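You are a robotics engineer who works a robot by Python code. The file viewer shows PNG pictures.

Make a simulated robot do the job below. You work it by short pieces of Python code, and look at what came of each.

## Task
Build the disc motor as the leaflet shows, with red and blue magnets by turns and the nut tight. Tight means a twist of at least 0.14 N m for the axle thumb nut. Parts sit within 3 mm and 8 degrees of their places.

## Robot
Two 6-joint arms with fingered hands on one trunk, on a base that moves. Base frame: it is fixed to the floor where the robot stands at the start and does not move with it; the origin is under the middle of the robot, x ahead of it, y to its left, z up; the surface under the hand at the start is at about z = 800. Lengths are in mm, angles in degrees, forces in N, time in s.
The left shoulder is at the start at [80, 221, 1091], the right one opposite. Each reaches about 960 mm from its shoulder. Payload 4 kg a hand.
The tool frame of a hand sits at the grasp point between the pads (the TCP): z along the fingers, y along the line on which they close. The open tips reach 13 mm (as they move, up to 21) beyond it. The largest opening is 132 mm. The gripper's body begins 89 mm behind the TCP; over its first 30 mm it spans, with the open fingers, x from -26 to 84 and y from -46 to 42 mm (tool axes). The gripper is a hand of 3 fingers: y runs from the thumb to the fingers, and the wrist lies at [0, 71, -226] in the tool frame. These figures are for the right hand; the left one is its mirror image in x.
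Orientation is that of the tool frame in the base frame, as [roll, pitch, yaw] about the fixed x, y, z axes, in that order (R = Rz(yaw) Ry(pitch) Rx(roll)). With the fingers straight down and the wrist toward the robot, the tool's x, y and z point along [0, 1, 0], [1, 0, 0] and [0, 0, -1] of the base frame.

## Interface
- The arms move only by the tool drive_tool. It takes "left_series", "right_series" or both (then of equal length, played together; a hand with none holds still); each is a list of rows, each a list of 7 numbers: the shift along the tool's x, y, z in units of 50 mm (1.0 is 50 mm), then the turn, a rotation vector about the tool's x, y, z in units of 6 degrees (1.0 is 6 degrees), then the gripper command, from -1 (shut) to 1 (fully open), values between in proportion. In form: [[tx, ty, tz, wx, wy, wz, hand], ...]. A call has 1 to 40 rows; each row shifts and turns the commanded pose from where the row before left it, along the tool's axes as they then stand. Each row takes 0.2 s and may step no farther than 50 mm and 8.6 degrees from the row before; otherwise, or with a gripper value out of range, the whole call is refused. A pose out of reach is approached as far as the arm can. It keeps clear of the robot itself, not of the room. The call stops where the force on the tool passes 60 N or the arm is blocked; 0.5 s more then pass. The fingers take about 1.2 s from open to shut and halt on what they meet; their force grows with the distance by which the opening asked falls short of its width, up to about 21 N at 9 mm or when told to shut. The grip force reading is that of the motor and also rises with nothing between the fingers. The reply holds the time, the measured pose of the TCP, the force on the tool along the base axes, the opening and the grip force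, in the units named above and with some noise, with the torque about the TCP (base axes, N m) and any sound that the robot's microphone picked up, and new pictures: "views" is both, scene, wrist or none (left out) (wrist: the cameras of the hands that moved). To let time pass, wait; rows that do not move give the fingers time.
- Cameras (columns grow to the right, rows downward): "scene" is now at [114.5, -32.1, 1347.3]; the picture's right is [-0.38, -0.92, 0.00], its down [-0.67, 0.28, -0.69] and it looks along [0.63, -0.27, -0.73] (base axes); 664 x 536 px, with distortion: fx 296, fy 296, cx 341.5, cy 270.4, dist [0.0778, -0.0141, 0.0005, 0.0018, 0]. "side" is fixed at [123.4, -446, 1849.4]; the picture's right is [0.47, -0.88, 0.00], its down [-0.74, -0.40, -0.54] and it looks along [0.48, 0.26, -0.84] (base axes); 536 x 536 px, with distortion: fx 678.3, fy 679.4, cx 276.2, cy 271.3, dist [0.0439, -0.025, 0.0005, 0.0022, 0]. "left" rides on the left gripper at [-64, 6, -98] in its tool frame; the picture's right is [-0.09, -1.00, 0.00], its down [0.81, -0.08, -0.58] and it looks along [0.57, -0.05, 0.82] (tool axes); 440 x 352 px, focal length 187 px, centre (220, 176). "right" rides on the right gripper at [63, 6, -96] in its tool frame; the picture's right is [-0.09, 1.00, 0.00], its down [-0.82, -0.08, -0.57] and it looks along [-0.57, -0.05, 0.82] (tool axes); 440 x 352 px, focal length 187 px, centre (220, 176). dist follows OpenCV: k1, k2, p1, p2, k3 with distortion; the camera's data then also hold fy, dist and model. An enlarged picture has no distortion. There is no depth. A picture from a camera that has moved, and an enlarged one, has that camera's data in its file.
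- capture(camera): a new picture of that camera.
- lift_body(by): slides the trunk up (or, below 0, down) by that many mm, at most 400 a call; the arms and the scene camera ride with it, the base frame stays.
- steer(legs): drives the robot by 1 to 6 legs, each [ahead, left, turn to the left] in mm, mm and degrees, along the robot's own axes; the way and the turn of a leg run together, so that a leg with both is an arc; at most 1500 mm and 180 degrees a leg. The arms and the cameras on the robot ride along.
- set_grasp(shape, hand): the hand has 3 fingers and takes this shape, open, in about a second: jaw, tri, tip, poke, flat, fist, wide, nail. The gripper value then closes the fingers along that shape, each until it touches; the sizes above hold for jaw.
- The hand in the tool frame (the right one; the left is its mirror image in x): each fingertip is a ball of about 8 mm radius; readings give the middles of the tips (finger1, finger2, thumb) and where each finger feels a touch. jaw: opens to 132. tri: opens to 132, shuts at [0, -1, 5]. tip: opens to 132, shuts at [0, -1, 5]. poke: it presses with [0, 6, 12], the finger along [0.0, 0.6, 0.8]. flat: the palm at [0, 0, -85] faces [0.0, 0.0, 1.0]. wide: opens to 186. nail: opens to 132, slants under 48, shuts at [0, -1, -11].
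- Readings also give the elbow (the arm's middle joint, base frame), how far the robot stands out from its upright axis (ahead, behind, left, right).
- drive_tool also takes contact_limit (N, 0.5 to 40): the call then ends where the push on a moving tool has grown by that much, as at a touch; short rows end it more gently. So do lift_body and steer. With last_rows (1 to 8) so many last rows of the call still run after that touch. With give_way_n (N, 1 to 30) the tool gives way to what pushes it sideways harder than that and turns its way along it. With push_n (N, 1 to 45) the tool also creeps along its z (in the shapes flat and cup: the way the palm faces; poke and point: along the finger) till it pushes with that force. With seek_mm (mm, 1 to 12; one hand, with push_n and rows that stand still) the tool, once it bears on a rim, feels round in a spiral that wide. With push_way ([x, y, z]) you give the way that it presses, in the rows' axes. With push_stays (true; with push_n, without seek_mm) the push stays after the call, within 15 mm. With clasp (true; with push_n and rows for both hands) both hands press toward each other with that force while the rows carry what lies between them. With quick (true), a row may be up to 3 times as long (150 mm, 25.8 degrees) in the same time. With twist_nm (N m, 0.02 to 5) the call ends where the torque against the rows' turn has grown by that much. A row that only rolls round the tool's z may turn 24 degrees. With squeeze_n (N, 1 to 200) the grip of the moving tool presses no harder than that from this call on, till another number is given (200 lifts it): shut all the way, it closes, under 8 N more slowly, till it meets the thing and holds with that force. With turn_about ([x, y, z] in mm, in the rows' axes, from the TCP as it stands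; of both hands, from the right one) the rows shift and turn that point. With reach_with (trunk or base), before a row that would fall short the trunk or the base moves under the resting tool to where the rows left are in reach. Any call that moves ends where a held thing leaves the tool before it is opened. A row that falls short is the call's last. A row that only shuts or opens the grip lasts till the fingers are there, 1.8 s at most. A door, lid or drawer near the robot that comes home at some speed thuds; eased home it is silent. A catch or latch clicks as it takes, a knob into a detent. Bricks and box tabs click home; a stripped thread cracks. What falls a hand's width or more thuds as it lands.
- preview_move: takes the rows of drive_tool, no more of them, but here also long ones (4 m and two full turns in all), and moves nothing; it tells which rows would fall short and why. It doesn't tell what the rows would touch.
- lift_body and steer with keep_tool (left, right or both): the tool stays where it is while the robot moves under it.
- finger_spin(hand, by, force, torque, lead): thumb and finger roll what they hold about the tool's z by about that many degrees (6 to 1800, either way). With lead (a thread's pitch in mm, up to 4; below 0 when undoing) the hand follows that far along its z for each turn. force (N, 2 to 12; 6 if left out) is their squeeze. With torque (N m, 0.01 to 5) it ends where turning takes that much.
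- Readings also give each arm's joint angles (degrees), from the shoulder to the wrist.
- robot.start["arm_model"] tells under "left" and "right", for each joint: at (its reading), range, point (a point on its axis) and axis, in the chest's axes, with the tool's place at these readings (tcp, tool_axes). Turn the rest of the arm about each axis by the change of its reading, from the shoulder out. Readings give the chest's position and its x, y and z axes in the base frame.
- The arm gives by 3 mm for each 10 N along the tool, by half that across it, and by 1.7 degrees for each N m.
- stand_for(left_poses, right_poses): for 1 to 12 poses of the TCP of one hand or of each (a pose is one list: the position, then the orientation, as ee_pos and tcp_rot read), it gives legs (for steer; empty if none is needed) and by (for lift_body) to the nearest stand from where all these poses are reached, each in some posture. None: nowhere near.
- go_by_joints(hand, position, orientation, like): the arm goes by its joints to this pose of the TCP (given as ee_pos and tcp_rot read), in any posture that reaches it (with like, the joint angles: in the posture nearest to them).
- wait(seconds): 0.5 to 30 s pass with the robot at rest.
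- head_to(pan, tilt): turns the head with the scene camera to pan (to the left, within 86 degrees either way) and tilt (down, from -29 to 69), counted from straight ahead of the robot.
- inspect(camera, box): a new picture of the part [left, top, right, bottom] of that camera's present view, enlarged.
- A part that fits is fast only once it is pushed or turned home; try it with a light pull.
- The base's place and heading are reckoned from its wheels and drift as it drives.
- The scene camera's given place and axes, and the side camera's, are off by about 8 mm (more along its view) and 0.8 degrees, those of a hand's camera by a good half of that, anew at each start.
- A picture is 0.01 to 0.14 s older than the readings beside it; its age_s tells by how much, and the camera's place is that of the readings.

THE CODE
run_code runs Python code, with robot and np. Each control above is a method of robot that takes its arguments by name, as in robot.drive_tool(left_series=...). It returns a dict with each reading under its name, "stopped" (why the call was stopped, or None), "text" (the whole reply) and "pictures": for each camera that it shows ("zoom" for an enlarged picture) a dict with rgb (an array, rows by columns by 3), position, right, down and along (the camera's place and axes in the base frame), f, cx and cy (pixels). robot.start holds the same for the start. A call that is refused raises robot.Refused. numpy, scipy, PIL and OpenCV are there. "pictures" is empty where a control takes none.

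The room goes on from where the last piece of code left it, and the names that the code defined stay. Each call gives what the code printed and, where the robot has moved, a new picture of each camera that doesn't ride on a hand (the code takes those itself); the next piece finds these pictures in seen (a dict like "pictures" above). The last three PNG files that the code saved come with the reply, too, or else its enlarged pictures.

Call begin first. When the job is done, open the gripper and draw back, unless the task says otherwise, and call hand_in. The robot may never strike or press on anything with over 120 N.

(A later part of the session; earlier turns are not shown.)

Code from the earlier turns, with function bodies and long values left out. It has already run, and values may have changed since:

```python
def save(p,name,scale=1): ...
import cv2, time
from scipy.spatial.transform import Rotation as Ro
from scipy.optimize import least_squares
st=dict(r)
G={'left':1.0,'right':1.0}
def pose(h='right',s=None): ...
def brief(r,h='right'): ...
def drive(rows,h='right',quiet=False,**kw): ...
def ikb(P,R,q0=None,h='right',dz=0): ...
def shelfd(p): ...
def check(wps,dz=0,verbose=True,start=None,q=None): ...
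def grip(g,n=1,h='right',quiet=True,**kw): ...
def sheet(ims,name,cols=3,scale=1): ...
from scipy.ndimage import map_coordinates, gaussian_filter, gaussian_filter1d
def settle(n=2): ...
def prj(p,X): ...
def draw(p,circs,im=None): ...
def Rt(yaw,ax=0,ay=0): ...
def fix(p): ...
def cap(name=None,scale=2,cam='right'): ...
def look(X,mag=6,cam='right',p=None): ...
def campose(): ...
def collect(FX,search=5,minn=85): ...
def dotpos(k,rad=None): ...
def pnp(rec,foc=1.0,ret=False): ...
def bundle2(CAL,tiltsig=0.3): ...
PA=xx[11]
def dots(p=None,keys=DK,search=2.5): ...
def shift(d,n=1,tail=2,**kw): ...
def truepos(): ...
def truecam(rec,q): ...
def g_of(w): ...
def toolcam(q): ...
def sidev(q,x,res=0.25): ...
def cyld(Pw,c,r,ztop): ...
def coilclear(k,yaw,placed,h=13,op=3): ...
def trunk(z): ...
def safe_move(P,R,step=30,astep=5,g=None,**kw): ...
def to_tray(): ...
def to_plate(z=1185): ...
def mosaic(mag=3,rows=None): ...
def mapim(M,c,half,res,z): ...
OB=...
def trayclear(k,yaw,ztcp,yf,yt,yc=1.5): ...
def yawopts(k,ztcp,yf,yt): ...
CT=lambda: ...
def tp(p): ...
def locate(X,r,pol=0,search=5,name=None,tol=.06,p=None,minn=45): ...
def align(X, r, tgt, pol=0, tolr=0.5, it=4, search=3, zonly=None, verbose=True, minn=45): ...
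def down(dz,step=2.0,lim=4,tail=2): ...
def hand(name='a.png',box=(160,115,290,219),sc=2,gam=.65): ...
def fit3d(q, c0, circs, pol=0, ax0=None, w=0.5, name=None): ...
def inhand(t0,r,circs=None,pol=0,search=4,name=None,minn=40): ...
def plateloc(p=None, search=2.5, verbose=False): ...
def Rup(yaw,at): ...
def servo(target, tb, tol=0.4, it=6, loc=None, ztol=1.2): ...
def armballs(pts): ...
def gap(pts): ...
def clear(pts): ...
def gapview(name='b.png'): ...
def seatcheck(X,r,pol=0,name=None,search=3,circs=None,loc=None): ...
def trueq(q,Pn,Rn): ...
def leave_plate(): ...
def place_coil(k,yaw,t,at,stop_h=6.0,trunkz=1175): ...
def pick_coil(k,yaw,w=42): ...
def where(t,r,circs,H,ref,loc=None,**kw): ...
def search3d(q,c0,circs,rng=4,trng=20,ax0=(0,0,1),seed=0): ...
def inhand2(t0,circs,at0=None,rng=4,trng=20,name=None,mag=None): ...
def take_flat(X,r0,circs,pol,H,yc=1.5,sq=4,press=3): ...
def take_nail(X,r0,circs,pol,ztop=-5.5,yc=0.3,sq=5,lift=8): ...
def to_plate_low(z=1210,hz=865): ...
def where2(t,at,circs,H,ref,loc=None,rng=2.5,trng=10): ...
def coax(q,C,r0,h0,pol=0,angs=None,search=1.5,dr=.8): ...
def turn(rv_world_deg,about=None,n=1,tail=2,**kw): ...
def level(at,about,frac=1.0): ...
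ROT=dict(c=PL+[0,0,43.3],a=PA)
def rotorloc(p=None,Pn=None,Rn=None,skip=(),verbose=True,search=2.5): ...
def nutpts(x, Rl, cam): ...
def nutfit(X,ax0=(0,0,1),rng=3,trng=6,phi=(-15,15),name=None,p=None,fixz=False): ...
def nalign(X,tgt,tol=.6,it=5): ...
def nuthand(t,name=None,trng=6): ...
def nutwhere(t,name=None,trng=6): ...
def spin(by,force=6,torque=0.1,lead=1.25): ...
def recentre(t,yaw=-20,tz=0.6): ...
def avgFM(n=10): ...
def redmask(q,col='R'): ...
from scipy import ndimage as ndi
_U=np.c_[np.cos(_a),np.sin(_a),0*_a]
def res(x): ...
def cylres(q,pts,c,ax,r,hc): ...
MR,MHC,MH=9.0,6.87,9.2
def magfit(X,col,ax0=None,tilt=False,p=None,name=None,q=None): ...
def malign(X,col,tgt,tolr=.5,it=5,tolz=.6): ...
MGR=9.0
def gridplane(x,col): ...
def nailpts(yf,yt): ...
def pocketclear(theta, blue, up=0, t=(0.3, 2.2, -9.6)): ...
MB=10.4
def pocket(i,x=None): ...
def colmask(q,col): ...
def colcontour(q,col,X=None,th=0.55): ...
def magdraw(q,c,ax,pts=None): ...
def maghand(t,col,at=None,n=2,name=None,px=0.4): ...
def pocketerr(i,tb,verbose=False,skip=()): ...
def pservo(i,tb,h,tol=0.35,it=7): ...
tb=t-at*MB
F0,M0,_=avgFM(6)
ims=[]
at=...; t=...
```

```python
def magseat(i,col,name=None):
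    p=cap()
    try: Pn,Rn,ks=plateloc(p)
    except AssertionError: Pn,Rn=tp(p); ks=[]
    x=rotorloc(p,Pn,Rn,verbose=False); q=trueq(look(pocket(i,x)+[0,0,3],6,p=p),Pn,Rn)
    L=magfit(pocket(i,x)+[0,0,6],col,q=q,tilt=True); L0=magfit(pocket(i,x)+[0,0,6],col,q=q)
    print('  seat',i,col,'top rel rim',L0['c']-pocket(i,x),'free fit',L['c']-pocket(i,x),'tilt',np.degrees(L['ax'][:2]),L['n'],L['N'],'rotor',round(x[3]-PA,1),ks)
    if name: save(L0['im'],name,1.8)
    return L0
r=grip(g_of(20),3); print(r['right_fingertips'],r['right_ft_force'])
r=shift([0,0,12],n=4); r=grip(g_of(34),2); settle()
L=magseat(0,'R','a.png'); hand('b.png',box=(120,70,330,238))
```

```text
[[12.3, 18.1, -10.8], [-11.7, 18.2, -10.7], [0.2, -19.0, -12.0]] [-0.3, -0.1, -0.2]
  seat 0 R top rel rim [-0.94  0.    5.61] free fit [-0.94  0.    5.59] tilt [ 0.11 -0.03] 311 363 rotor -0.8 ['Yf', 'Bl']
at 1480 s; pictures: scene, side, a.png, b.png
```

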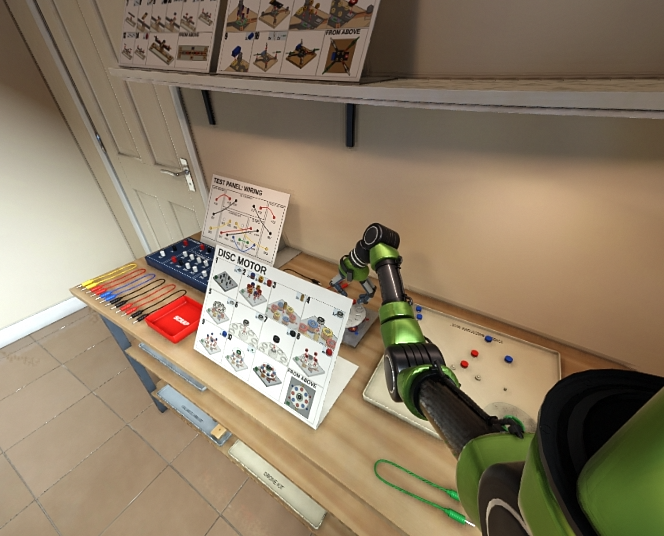

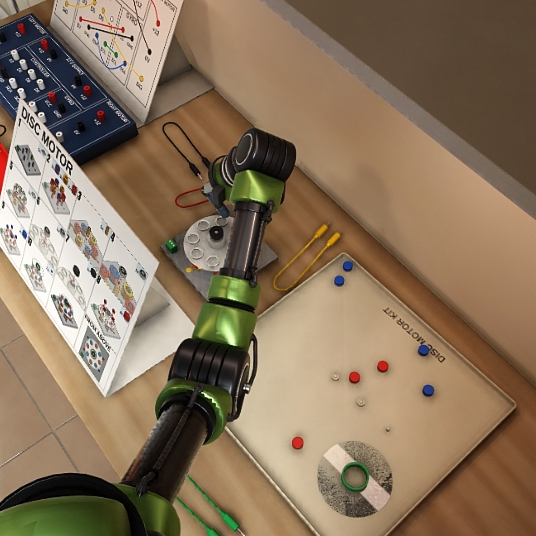

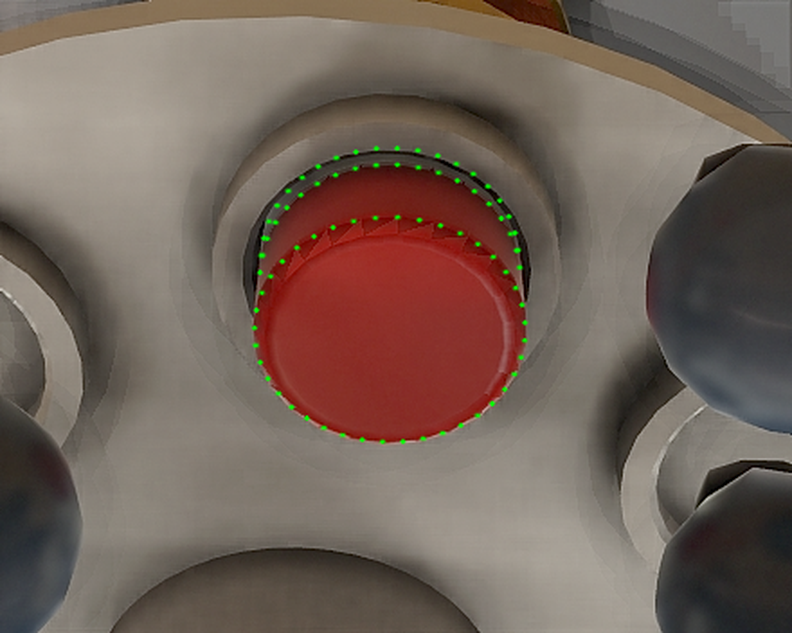

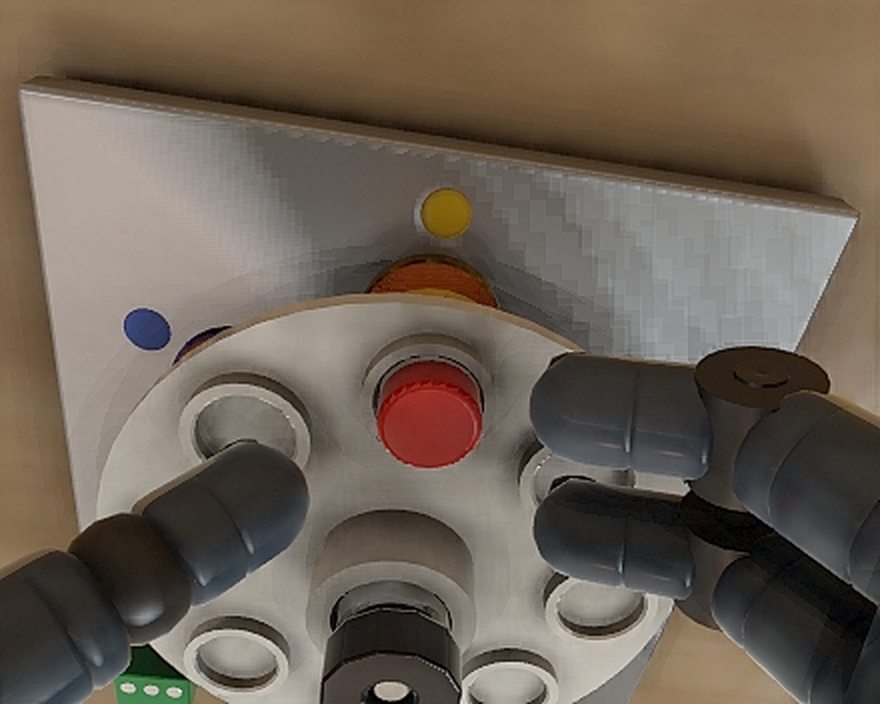

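```python
MGR,MHC,MB=8.88,6.78,10.8
L=magseat(0,'R')
MP={0:'R'}
def pick_mag(k,yaw,w=27,ZT=-10.0,yc=2.0,X=None):
    col=k[3]; X=np.array([*OB[k][:2],816.0]) if X is None else X; grip(g_of(w),1,squeeze_n=5)
    safe_move(X+[0,0,60],Rt(yaw),step=25); safe_move(X+[0,0,18],Rt(yaw),step=12); settle(3)
    L=malign(X,col,(0,yc,None),tolr=.8); OB[k][:2]=[float(v) for v in L['c'][:2]]
    r=down(L['t'][2]-ZT-3.5,2.5,lim=3.5); assert not r['stopped']
    L=malign(L['c'],col,(0,yc,ZT),tolr=.6,it=7,tolz=.7); im1=L['im']
    r=drive([[0,0,0,0,0,0,-1]]*3,squeeze_n=5,quiet=True); print('  tips',r['right_fingertips'],r['right_finger_force'],r.get('right_touch'))
    t,at,L=maghand(L['t'],col,px=L['t'][0],n=1); im2=L['im']
    r=shift([0,0,8],n=4); print('  F',r['right_ft_force'],r['stopped'])
    t,at,L=maghand(t,col,at,px=t[0],n=3); sheet([im1,im2,L['im']],'a.png',3,1.1)
    assert r['right_finger_force']>2 and abs(t[2]-ZT)<2
    del OB[k]; return t,at
shift([0,0,25],n=4); to_tray()
t,at=pick_mag('magR1',-70)
```

```text
seat 0 R top rel rim [ 0.   -0.25  7.07] free fit [ 0.   -0.25  7.06] tilt [0.05 0.04] 307 370 rotor -0.8 ['Yf', 'Bl']
  tool [-2.02  0.28 20.94] n 284 313 d [0.93 2.48 0.  ] z 815.1
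  tool [ 0.58  1.73 21.7 ] n 284 317 d [ 0.45 -0.46  0.  ] z 814.0
  down 28.198269782996263 went 29.0 F [-0.7, -1.0, 0.4] stop None
  tool [ 0.22  2.02 -7.23] n 335 382 d [ 0.06 -0.22 -2.77] z 814.3
  tool [  0.15   2.63 -10.32] n 335 390 d [-0.54 -0.36  0.31] z 815.1
  tool [ 0.62  1.04 -9.52] n 340 390 d [ 1.12 -0.26 -0.48] z 815.5
  tool [-0.76  2.43 -9.58] n 342 390 d [-0.66  0.57 -0.43] z 816.3
  tool [  0.44   2.04 -10.78] n 345 395 d [ 0.11 -0.43  0.78] z 815.4
  tool [ -0.28   1.99 -10.14] n 337 389 d [-0.08  0.27  0.14] z 814.6
  tips [[11.4, 12.9, -10.7], [-12.2, 12.4, -10.7], [0.5, -14.0, -12.0]] 3.5 [[6.1, 7.9, -7.2], [-7.3, 7.1, -7.1], [-0.6, -7.1, -9.8]]
  mag in hand [ -0.16   2.17 -10.24] tilt [0.42 2.93] 213 412
  F [-0.7, -0.2, 0.1] None
  mag in hand [  0.1    2.15 -10.52] tilt [-0.79  1.33] 228 560
at 1504 s; pictures: scene, side, a.png
```

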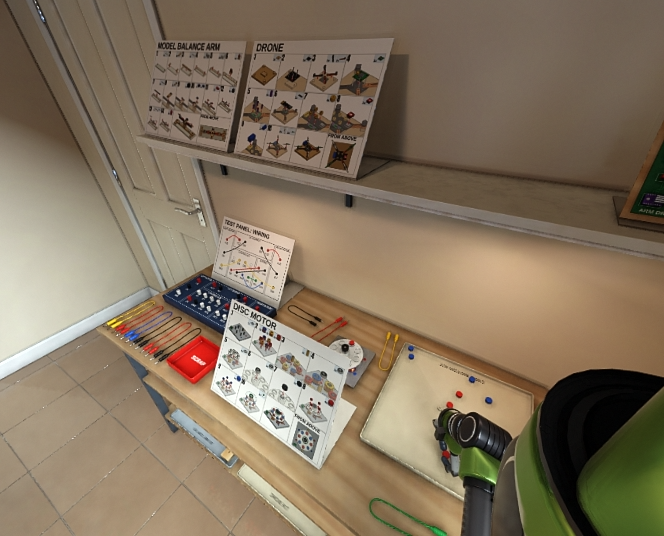

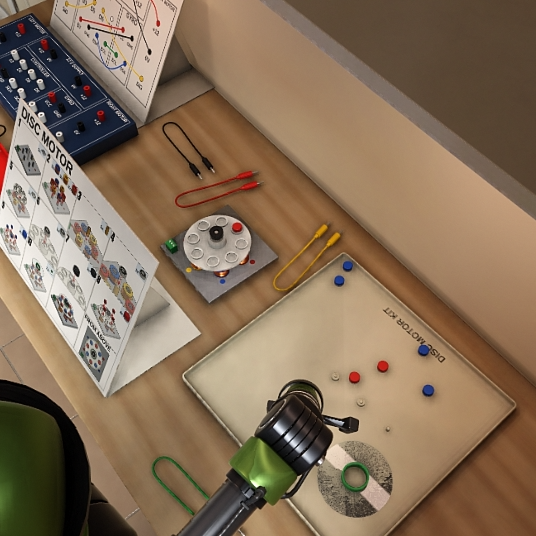

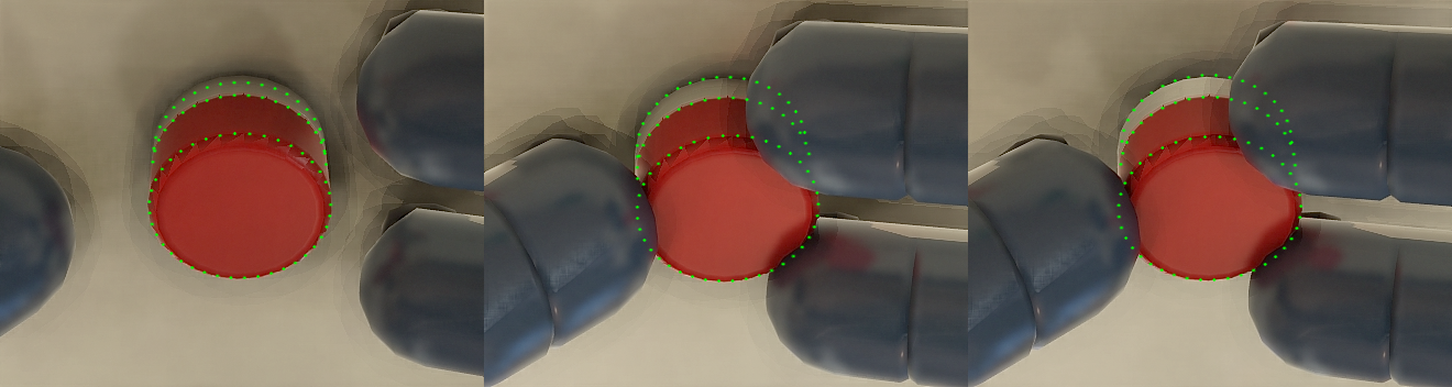

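```python
def carry_mag(t,at,col,i,yaw,trunkz=1185):
    P,R=pose(); safe_move([P[0],P[1],850],R,step=7); t,at,L=maghand(t,col,at,px=t[0],n=1)
    safe_move([690,-150,880],Rt(-20),step=9,astep=2); trunk(trunkz)
    T=pocket(i); R=Rt(yaw); tb=np.array([0.1,2.1,0.5])
    o=check([([T[0],T[1]-25,892],R),(T+[0,0,25]-R@tb,R),(T+[0,0,-4]-R@tb,R)])
    q,e,pts=ikb(T+[0,0,25],R,np.array(st['right_joint angles'])); print('gap',gap(pts),'pocket clear',pocketclear((yaw-(ROT['a']+45*i))%360,col=='B'))
    safe_move([T[0],T[1]-25,892],R,step=8,astep=2); safe_move([*(T-R@tb)[:2],885],R,step=6); settle(2)
    t,at,L=maghand(t,col,at,px=t[0],n=2); tb=t+[0,0,MB]
    e=pocketerr(i,tb); shift(-e*[1,1,0],n=2)
    r=down(e[2]-14,3,lim=3.5); assert not r['stopped']
    t,at,L=maghand(t,col,at,px=t[0],n=2); return t,at
def insert_mag(t,at,col,i,depth=2.2):
    tbf=lambda t,at: t+MB*np.array([-at[0]*.5,-at[1]*.5,1])
    e=pservo(i,tbf(t,at),7,tol=.8); t,at,L=maghand(t,col,at,px=t[0],n=2); e=pservo(i,tbf(t,at),2.0,tol=.4)
    F0,_,_=avgFM(5); ims=[]
    for k in range(7):
        d=np.array([-e[0]*.5,-e[1]*.5,-min(1.2,max(.5,e[2]+depth+.3))]); 
        if np.linalg.norm(e[:2])<.35: d[:2]=0
        if np.linalg.norm(e[:2])>.8 and e[2]>-0.5: d[2]=0; d[:2]*=1.5
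        r=shift(d,n=1,tail=2); F,_,_=avgFM(3)
        t2,at2,L=maghand(t,col,at,px=t[0],n=1); e=pocketerr(i,tbf(t,at)); print('  step',k,'F',(F-F0).round(1)); ims.append(L['im'])
        if F[2]-F0[2]>1.3 or e[2]<-depth: break
    sheet(ims[-3:],'a.png',3,1.1)
    return e,F-F0
def release_mag(i,col,w=20):
    r=grip(g_of(w),3); r=shift([0,0,14],n=5); print('  F',r['right_ft_force']); r=shift([0,0,22],n=4); r=grip(g_of(34),2); settle()
    L=magseat(i,col); MP[i]=col; q=hand(None,box=(130,50,310,194)); sheet([L['im'],(255*(q['rgb']/255.)**.65).astype(np.uint8)],'b.png',2,1.5)
t,at=carry_mag(t,at,'R',4,-20,trunkz=1175); hand('a.png',box=(120,50,330,218))
```

```text
mag in hand [ -0.23   2.05 -10.22] tilt [-0.67  1.97] 207 420
{'err': 0.0, 'leaf': 72.0, 'hand': 92.2, 'shelf': 259.2, 'elbz': 902.0, 'marg': 8.8, 'wall': 156.7} [ 18.  37.   0.  88.  29. -95. 142.]
gap 37.85242409898994 pocket clear 8.613849914491212
  mag in hand [-0.23  2.05 -9.92] tilt [0.07 2.45] 194 531
  bottom rel rim [-0.54  0.4  37.91] rotor -1.0 []
  down 23.905237567394693 went 23.8 F [-0.1, 1.2, 0.0] stop None
  mag in hand [-0.3   1.52 -8.51] tilt [-0.49  5.58] 178 468
at 1526 s; pictures: scene, side, a.png
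```

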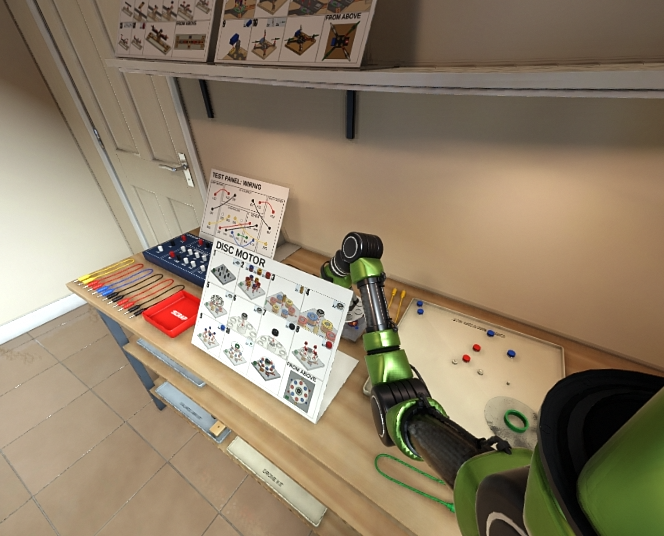

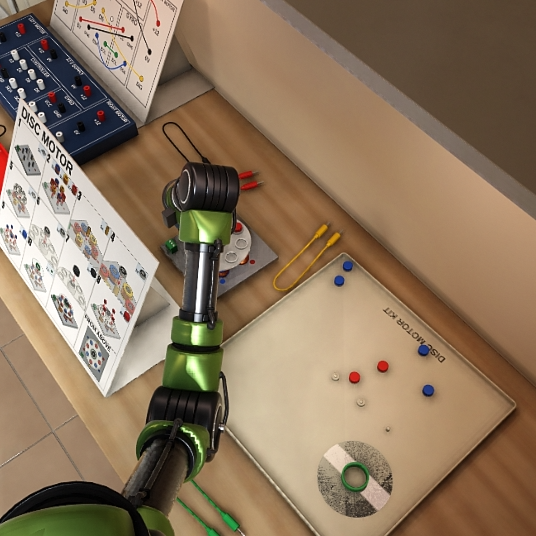

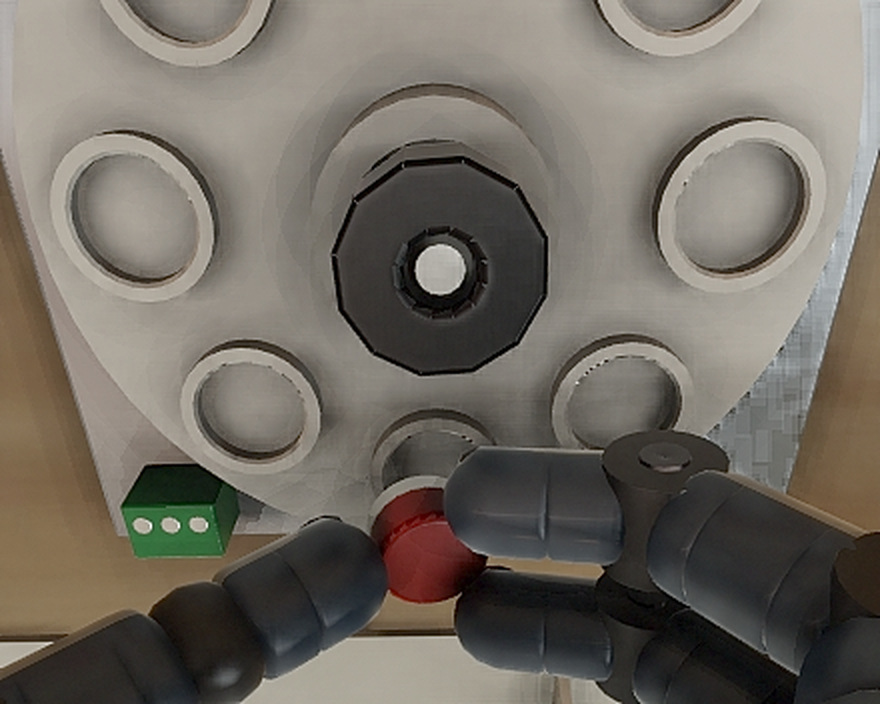

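```python
t1,at1,L=maghand([-0.1,2.1,-10.2],'R',px=-0.1,n=2); q=L['q']; pts=colcontour(q,'R',tp(q)[0]+tp(q)[1]@np.array([0,2,-9.]))
o=(255*(q['rgb']/255.)**.5).astype(np.uint8)
for u,v in pts: cv2.circle(o,(int((u-.5)*16),int((v-.5)*16)),8,(0,255,255),-1,cv2.LINE_AA,4)
P,R=tp(q); sheet([L['im'],o,magdraw(q,P+R@np.array([0,2.1,-10.3]),R@[0,0,-1.])],'a.png',3,1.3); brief(settle())
```

```text
mag in hand [-0.24  1.49 -8.63] tilt [-0.91  4.98] 170 451
t 1526.0 pos [661.7, 11.9, 862.2] rot [-179.5, -0.1, -20.1] F [0.4, 0.7, -0.1] M [0.02, -0.01, 0.02] w 9.2 gf 2.7 stop None
   > right_touch: [[6.6, 6.5, -5.2], [-7.2, 7.3, -4.2], [-0.1, -6.9, -10.4]]
at 1526 s; pictures: scene, side, a.png
```

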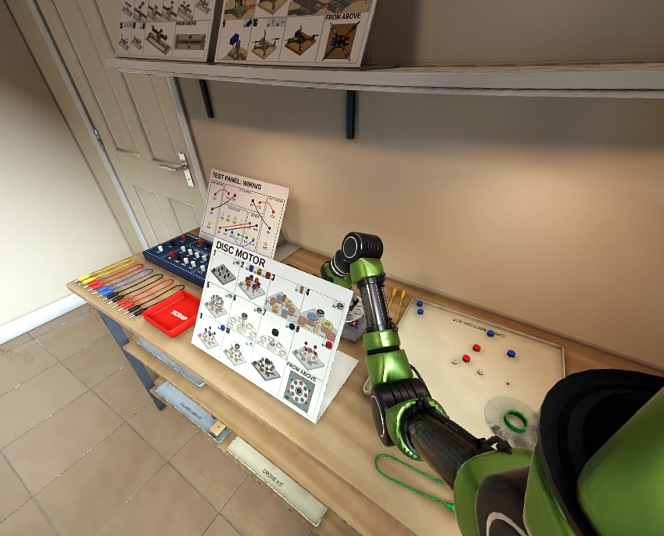

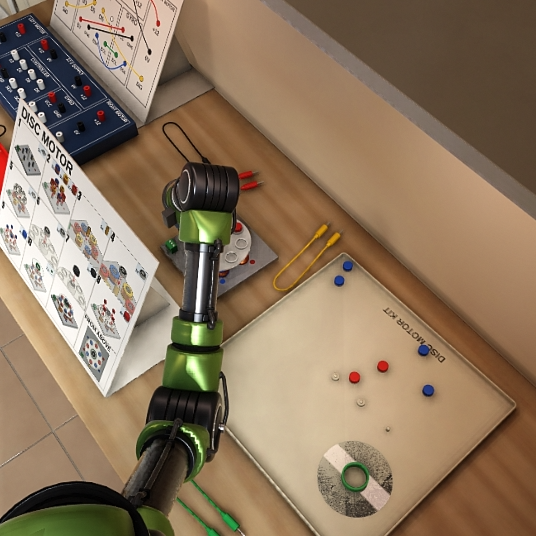

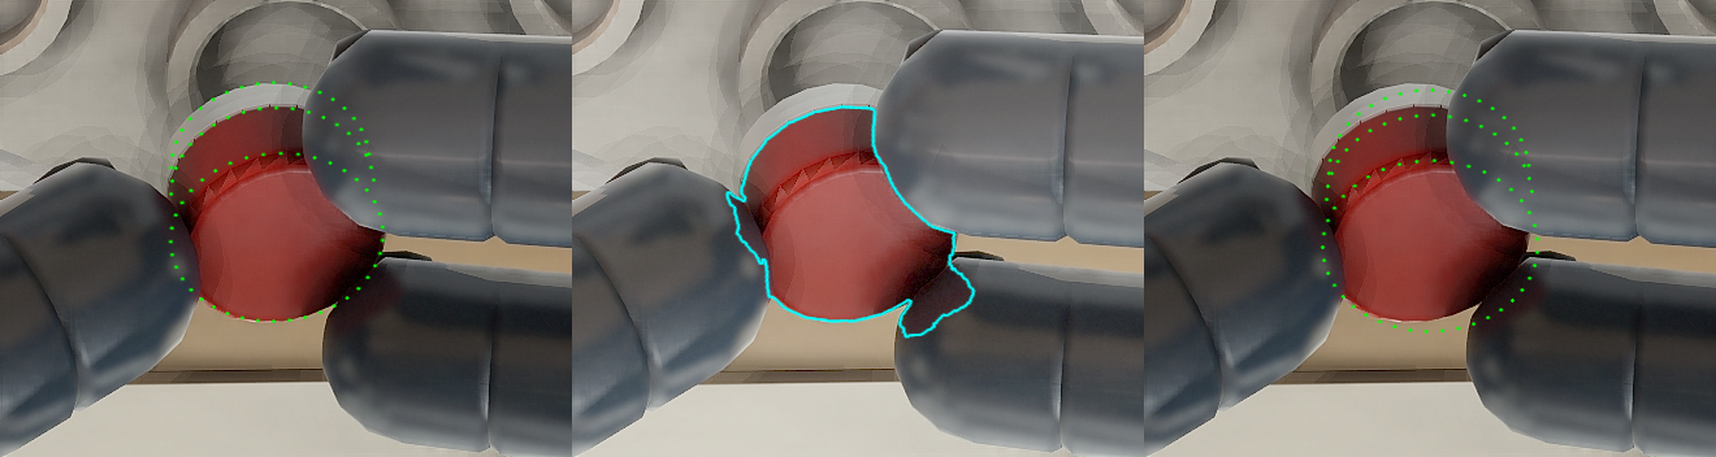

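```python
def insert_mag(t,at,col,i,depth=2.0,yaw=None):
    tbf=lambda t,at: t-MB*at
    if np.degrees(np.linalg.norm(at[:2]))>2.5: level(at,tbf(t,at),0.8)
    else: at=np.array([at[0]*.5,at[1]*.5,-1])
    e=pocketerr(i,tbf(t,at)); shift(np.array([0,0,4])-e,n=4,tail=1)
    t,at,L=maghand(t,col,at,px=t[0],n=2); e=pservo(i,tbf(t,at),2.0,tol=.45,it=4)
    F0=np.array(st['right_ft_force']); ims=[]
    for k in range(7):
        d=np.array([-e[0]*.5,-e[1]*.5,-min(1.3,max(.5,e[2]+depth+.3))]); 
        if np.linalg.norm(e[:2])<.35: d[:2]=0
        if np.linalg.norm(e[:2])>.9 and e[2]>-0.5: d[2]=0; d[:2]*=1.5
        r=shift(d,n=1,tail=3); F=np.array(r.get('right_mean force',r['right_ft_force']))
        t,at,L=maghand(t,col,at,px=t[0],n=1); e=pocketerr(i,tbf(t,at)); print('  step',k,'F',F); ims.append(L['im'])
        if F[2]>1.5 or e[2]<-depth: break
    sheet(ims[-3:],'a.png',3,1.1)
    return e,F
e,F=insert_mag(t1,at1,'R',4); brief(st)
```

```text
bottom rel rim [ 0.29  1.84 12.79] rotor -0.9 []
  mag in hand [-0.45  1.63 -8.28] tilt [-0.68  7.29] 184 477
  bottom rel rim [-0.22  0.27  3.06] rotor -0.9 []
  bottom rel rim [ 0.27 -0.07  2.71] rotor -0.9 []
  mag in hand [-0.61  1.95 -7.52] tilt [ 0.4  11.28] 185 458
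  bottom rel rim [0.16 0.22 0.83] rotor -0.9 []
  step 0 F [ 0.15 -0.29 -0.5 ]
  mag in hand [-0.77  2.   -7.68] tilt [ 1.18 11.51] 200 489
  bottom rel rim [ 0.21  0.17 -0.2 ] rotor -0.9 []
  step 1 F [-0.03 -0.09  0.06]
  mag in hand [-0.99  1.78 -7.39] tilt [ 1.   10.05] 183 479
  bottom rel rim [-0.11  0.31 -2.14] rotor -1.4 []
  step 2 F [-0.35  0.21  0.19]
t 1531.6 pos [662.7, 9.5, 847.8] rot [175.8, 0.7, -20.0] F [-0.3, 0.5, 0.2] M [-0.01, 0.0, 0.02] w 9.5 gf 5.0 stop None
   > right_touch: [[7.5, 7.2, -4.7], [-6.6, 6.7, -4.0], [0.3, -5.8, -10.6]]
at 1532 s; pictures: scene, side, a.png
```

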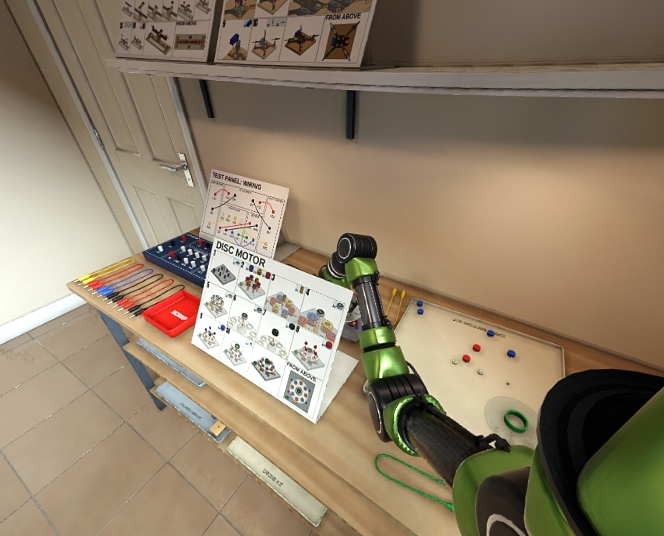

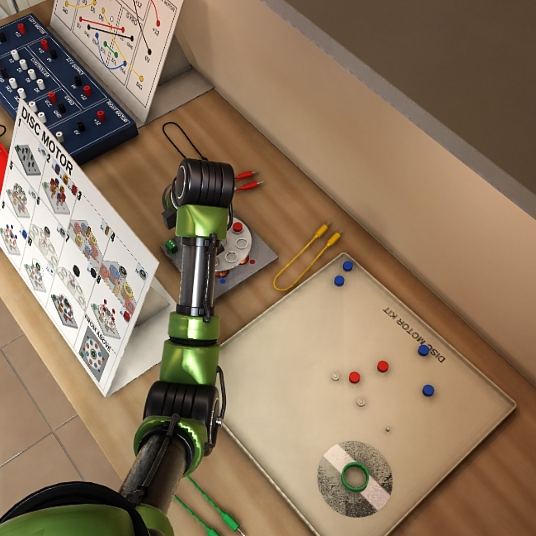

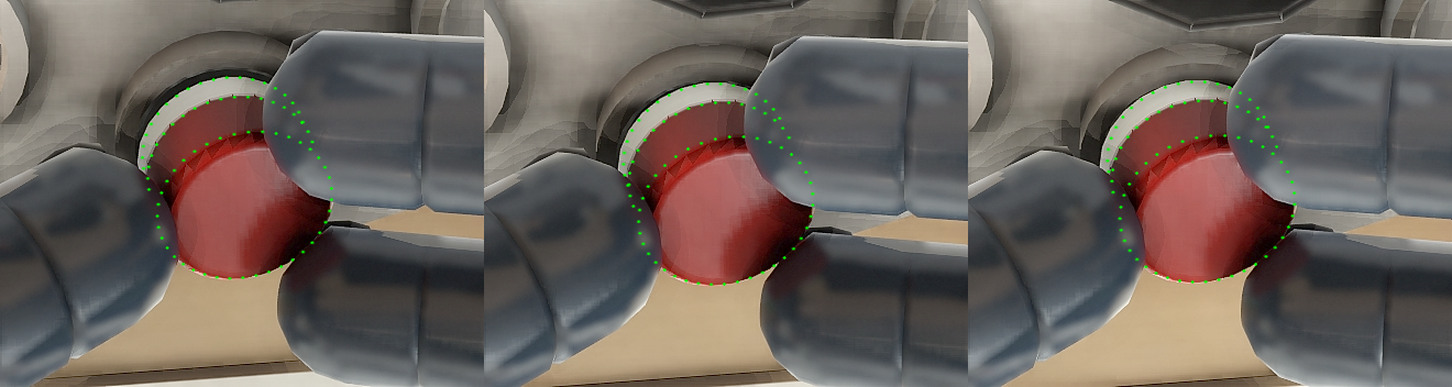

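```python
r=shift([0,0,-1.0],n=1,tail=3); print(r.get('right_mean force'))
hand('a.png',box=(185,135,265,199))
release_mag(4,'R')
```

```text
[-0.19, 0.01, 0.39]
  F [0.0, -0.1, -1.2]
  seat 4 R top rel rim [-0.34  0.01  6.54] free fit [-0.38 -0.03  6.58] tilt [-0.86 -0.59] 265 345 rotor -1.5 []
at 1538 s; pictures: scene, side, a.png, b.png
```

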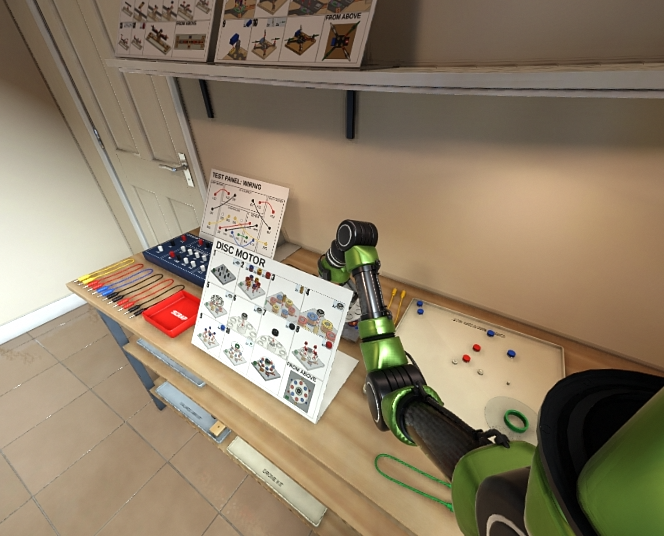

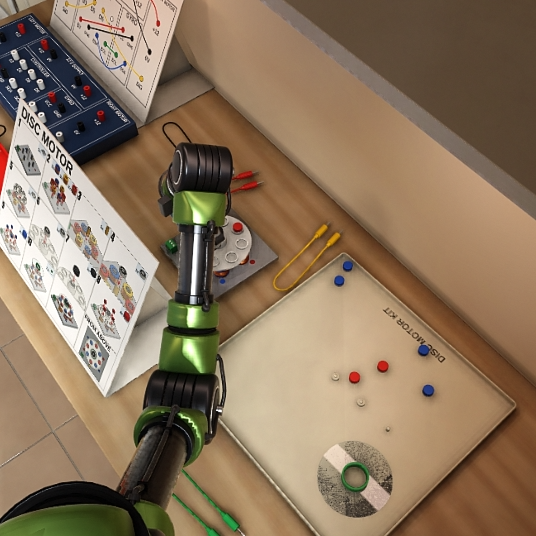

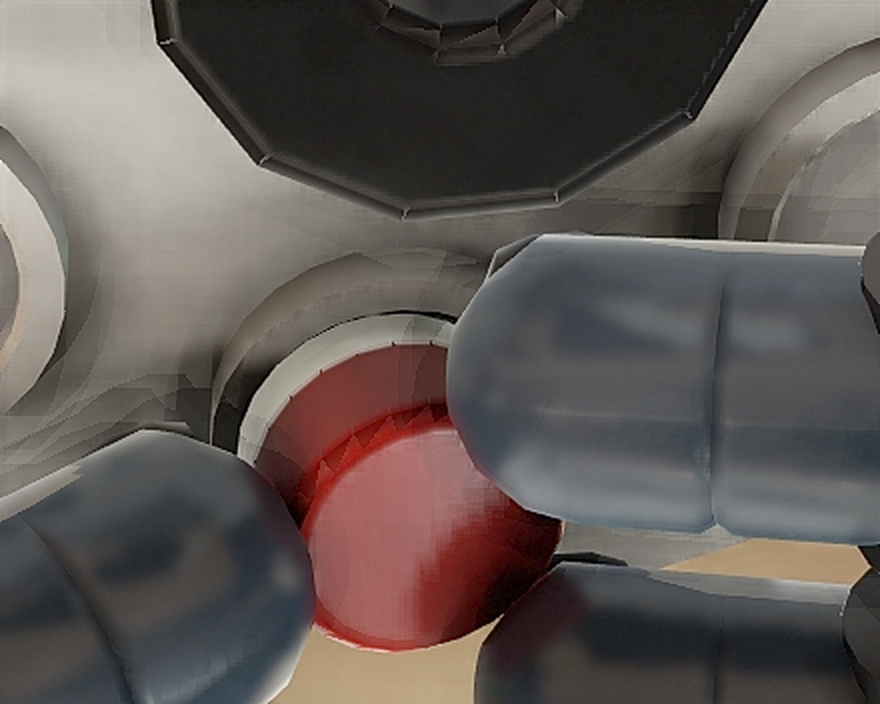

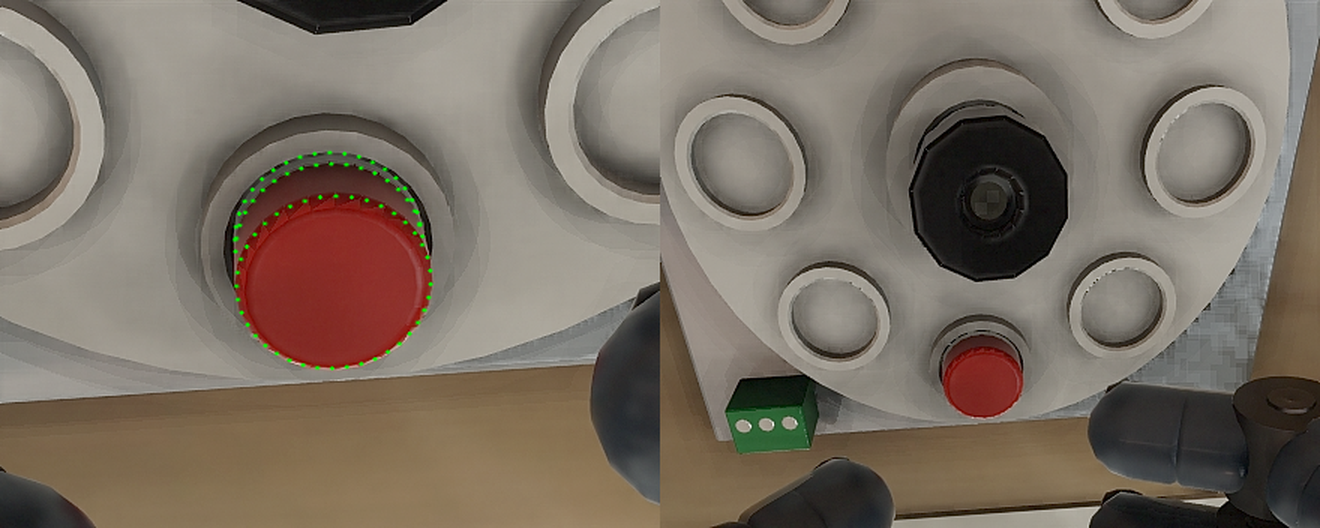

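```python
P,R=pose(); safe_move([P[0],P[1]-10,900],Rt(-20),step=10,astep=3); safe_move([700,-70,905],Rt(-15),step=15); trunk(1210)
r=grip(1,3); r=settle(3); print(r['right_fingertips']); TH=np.array([0,-75.2,4.4])
R=Rt(-15); T=pocket(1)
safe_move(T+[0,0,55]-R@TH,R,step=15); safe_move(T+[0,0,22]-R@TH,R,step=8); settle(3)
e=pocketerr(1,TH,True); p=cap(); save((255*(p['rgb']/255.)**.7).astype(np.uint8),'a.png',2)
P,R=tp(p); q=look(P+R@TH,4,p=p); o=(255*(q['rgb']/255.)**.6).astype(np.uint8); u=prj(q,P+R@TH)[0]; dep=(P+R@TH-q['position'])@q['along']
cv2.circle(o,(int(u[0]),int(u[1])),int(9*q['f']/dep),(0,255,0),1); save(o,'b.png',2)
```

```text
[[12.0, 74.1, 4.7], [-11.8, 74.3, 6.4], [-0.1, -74.5, 3.3]]
  rotor hub top rel plate [ 0.81  0.11 43.65] angle-PA -1.46 tilt [0.02 0.06] [1, 5, 6, 7] rms 0.038
  bottom rel rim [ 0.13  0.63 22.91] rotor -1.5 ['Yf', 'Bl', 'Rr']
at 1547 s; pictures: scene, side, a.png, b.png
```

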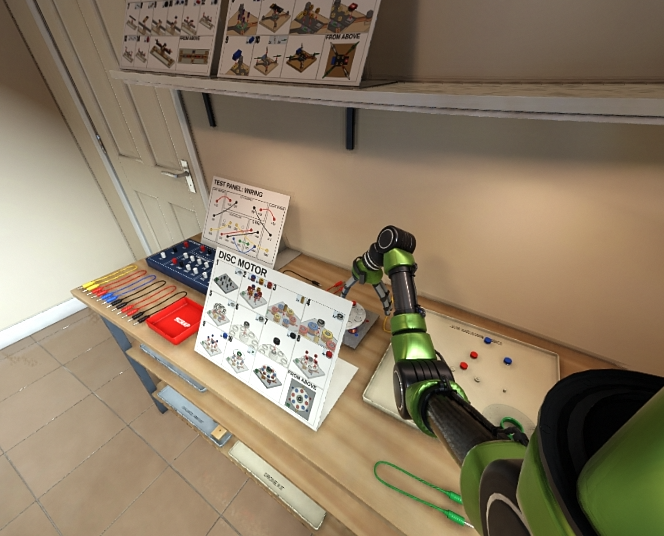

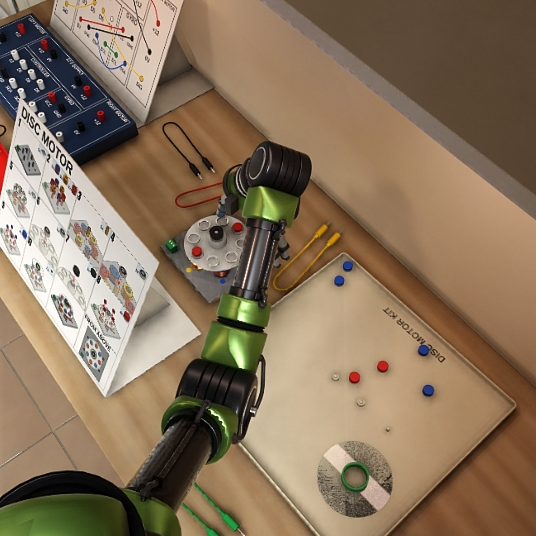

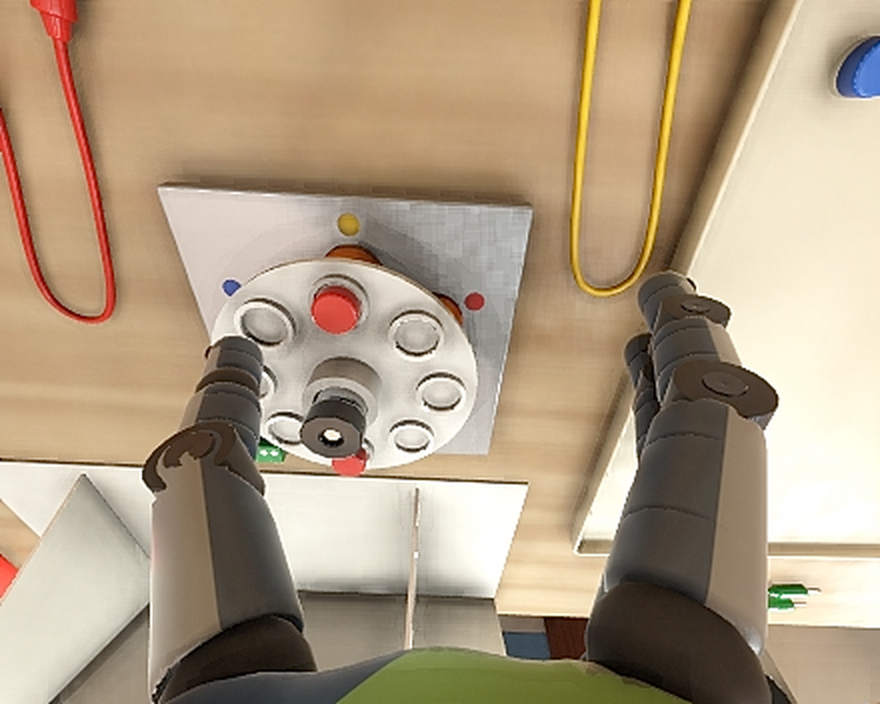

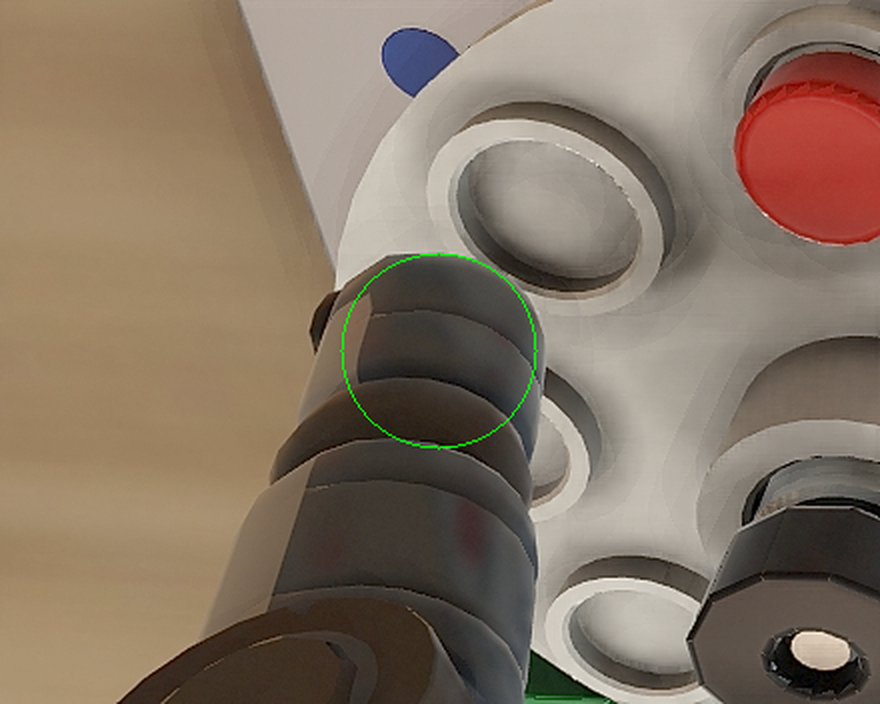

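```python
THc=np.array([0,-76.8,4.0])
e=pservo(1,THc,13,tol=.7,it=4)
for k in range(6):
    r=shift([0,0,-min(1.5,e[2]-6.3)],n=1,tail=3); F=r.get('right_mean force'); e=pocketerr(1,THc); print(F)
    if F[2]>1.0 or e[2]<6.9: break
p=cap(); P,R=tp(p); q=look(P+R@TH,4,p=p); save((255*(q['rgb']/255.)**.6).astype(np.uint8),'b.png',2); print(st.get('right_touch') if 'right_touch' in r else 'no touch')
```

```text
bottom rel rim [ 0.53  2.19 23.31] rotor -1.5 ['Yf', 'Bl', 'Rr']
  bottom rel rim [-0.53  0.08 12.67] rotor -1.5 ['Yf', 'Bl', 'Rr']
  bottom rel rim [ 0.05 -0.45 11.09] rotor -1.5 ['Yf', 'Rr']
[0.37, -0.22, -0.03]
  bottom rel rim [-0.15 -0.86 10.44] rotor -1.5 ['Yf', 'Rr']
[0.03, 0.57, -0.24]
  bottom rel rim [-0.07 -0.77  8.8 ] rotor -1.5 ['Yf', 'Rr']
[0.05, -0.21, 0.18]
  bottom rel rim [-0.44 -0.14  8.02] rotor -1.5 ['Yf', 'Bl', 'Rr']
[-0.2, -0.08, -0.2]
  bottom rel rim [-0.61 -0.59  6.27] rotor -1.5 ['Yf', 'Rr']
[0.1, 0.12, 0.32]
no touch
at 1553 s; pictures: scene, side, b.png
```

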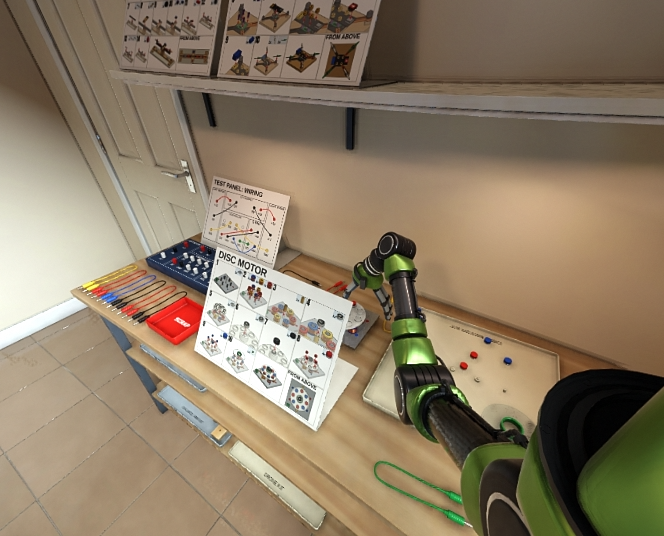

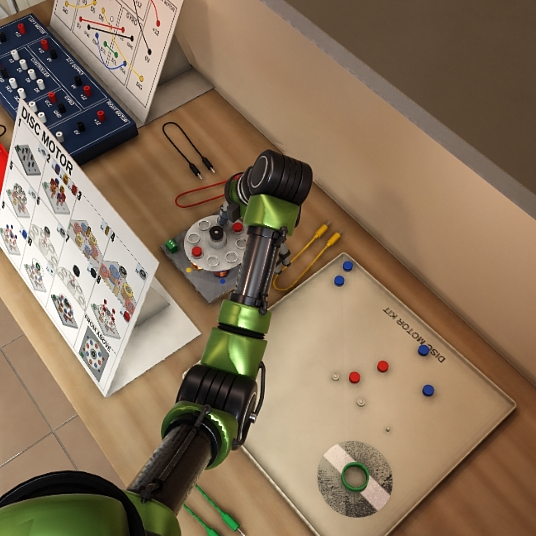

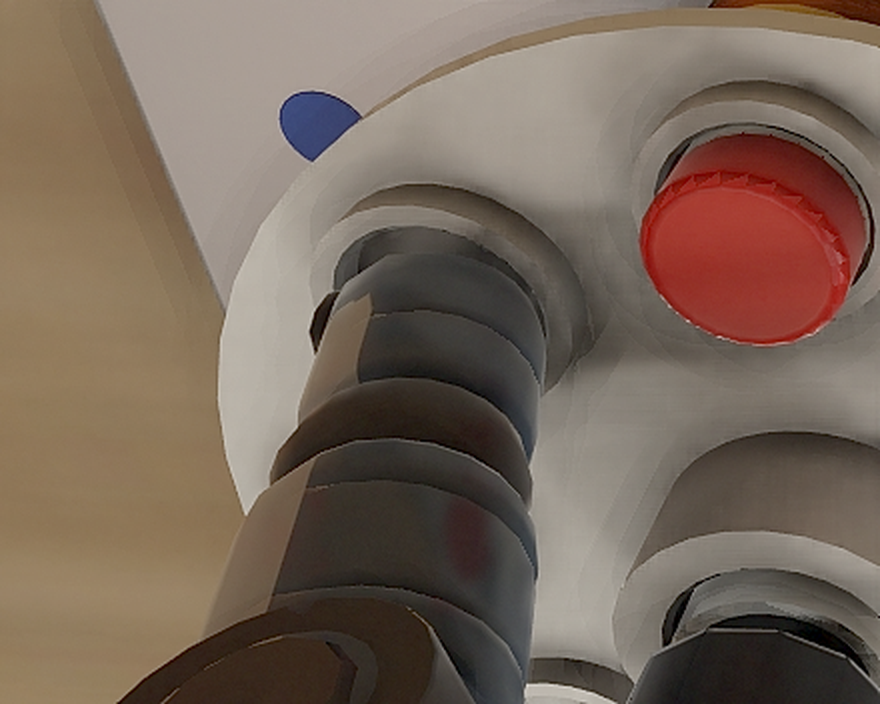

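```python
def arc(a0,a1,step=2.5,lim=4):
    n=max(1,int(np.ceil(abs(a1-a0)/step))); aa=np.radians(np.linspace(a0,a1,n+1)); W=np.c_[45*np.cos(aa),45*np.sin(aa),0*aa]; R=pose()[1]
    rows=[[*map(float,R.T@d/50),0,0,0,G['right']] for d in np.diff(W,axis=0)]+[[0,0,0,0,0,0,G['right']]]*3
    r=drive(rows,quiet=True,contact_limit=lim); print('  arc',round(a0,1),round(a1,1),'F',r.get('right_mean force'),r['stopped'],r.get('right_touch')); return r
def rotorfind(guess,span=9,verbose=True):
    p=cap()
    try: Pn,Rn,ks=plateloc(p)
    except AssertionError: Pn,Rn=tp(p); ks=[]
    for d in sorted(np.arange(-span,span+.1,3),key=abs):
        ROT['a']=guess+d
        try: x=rotorloc(p,Pn,Rn,verbose=False)
        except AssertionError: continue
        ROT['a']=x[3]; x=rotorloc(p,Pn,Rn,verbose=verbose); ROT['a']=x[3]; return x,Pn,Rn
    ROT['a']=guess; raise AssertionError('rotor not found')
def thumbpolar(x,Pn,Rn):
    W=Pn+Rn@THc-x[:3]; return np.hypot(W[0],W[1]),np.degrees(np.arctan2(W[1],W[0])),W[2]+11
a=ROT['a']+45; r=arc(a,a-15)
x,Pn,Rn=rotorfind(ROT['a']-12); print(thumbpolar(x,Pn,Rn),x[3]+45)
p=cap(); save((255*(p['rgb']/255.)**.7).astype(np.uint8),'a.png',2)
```

```text
arc 20.0 5.0 F [-0.13, -0.01, 0.36] None None
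  rotor hub top rel plate [ 0.8  -0.18 43.83] angle-PA -13.91 tilt [0.07 0.36] [5, 7] rms 0.031
(np.float64(44.12184901245291), np.float64(5.488565213729102), np.float64(5.5066868042259784)) 7.598447056810102
at 1555 s; pictures: scene, side, a.png
```

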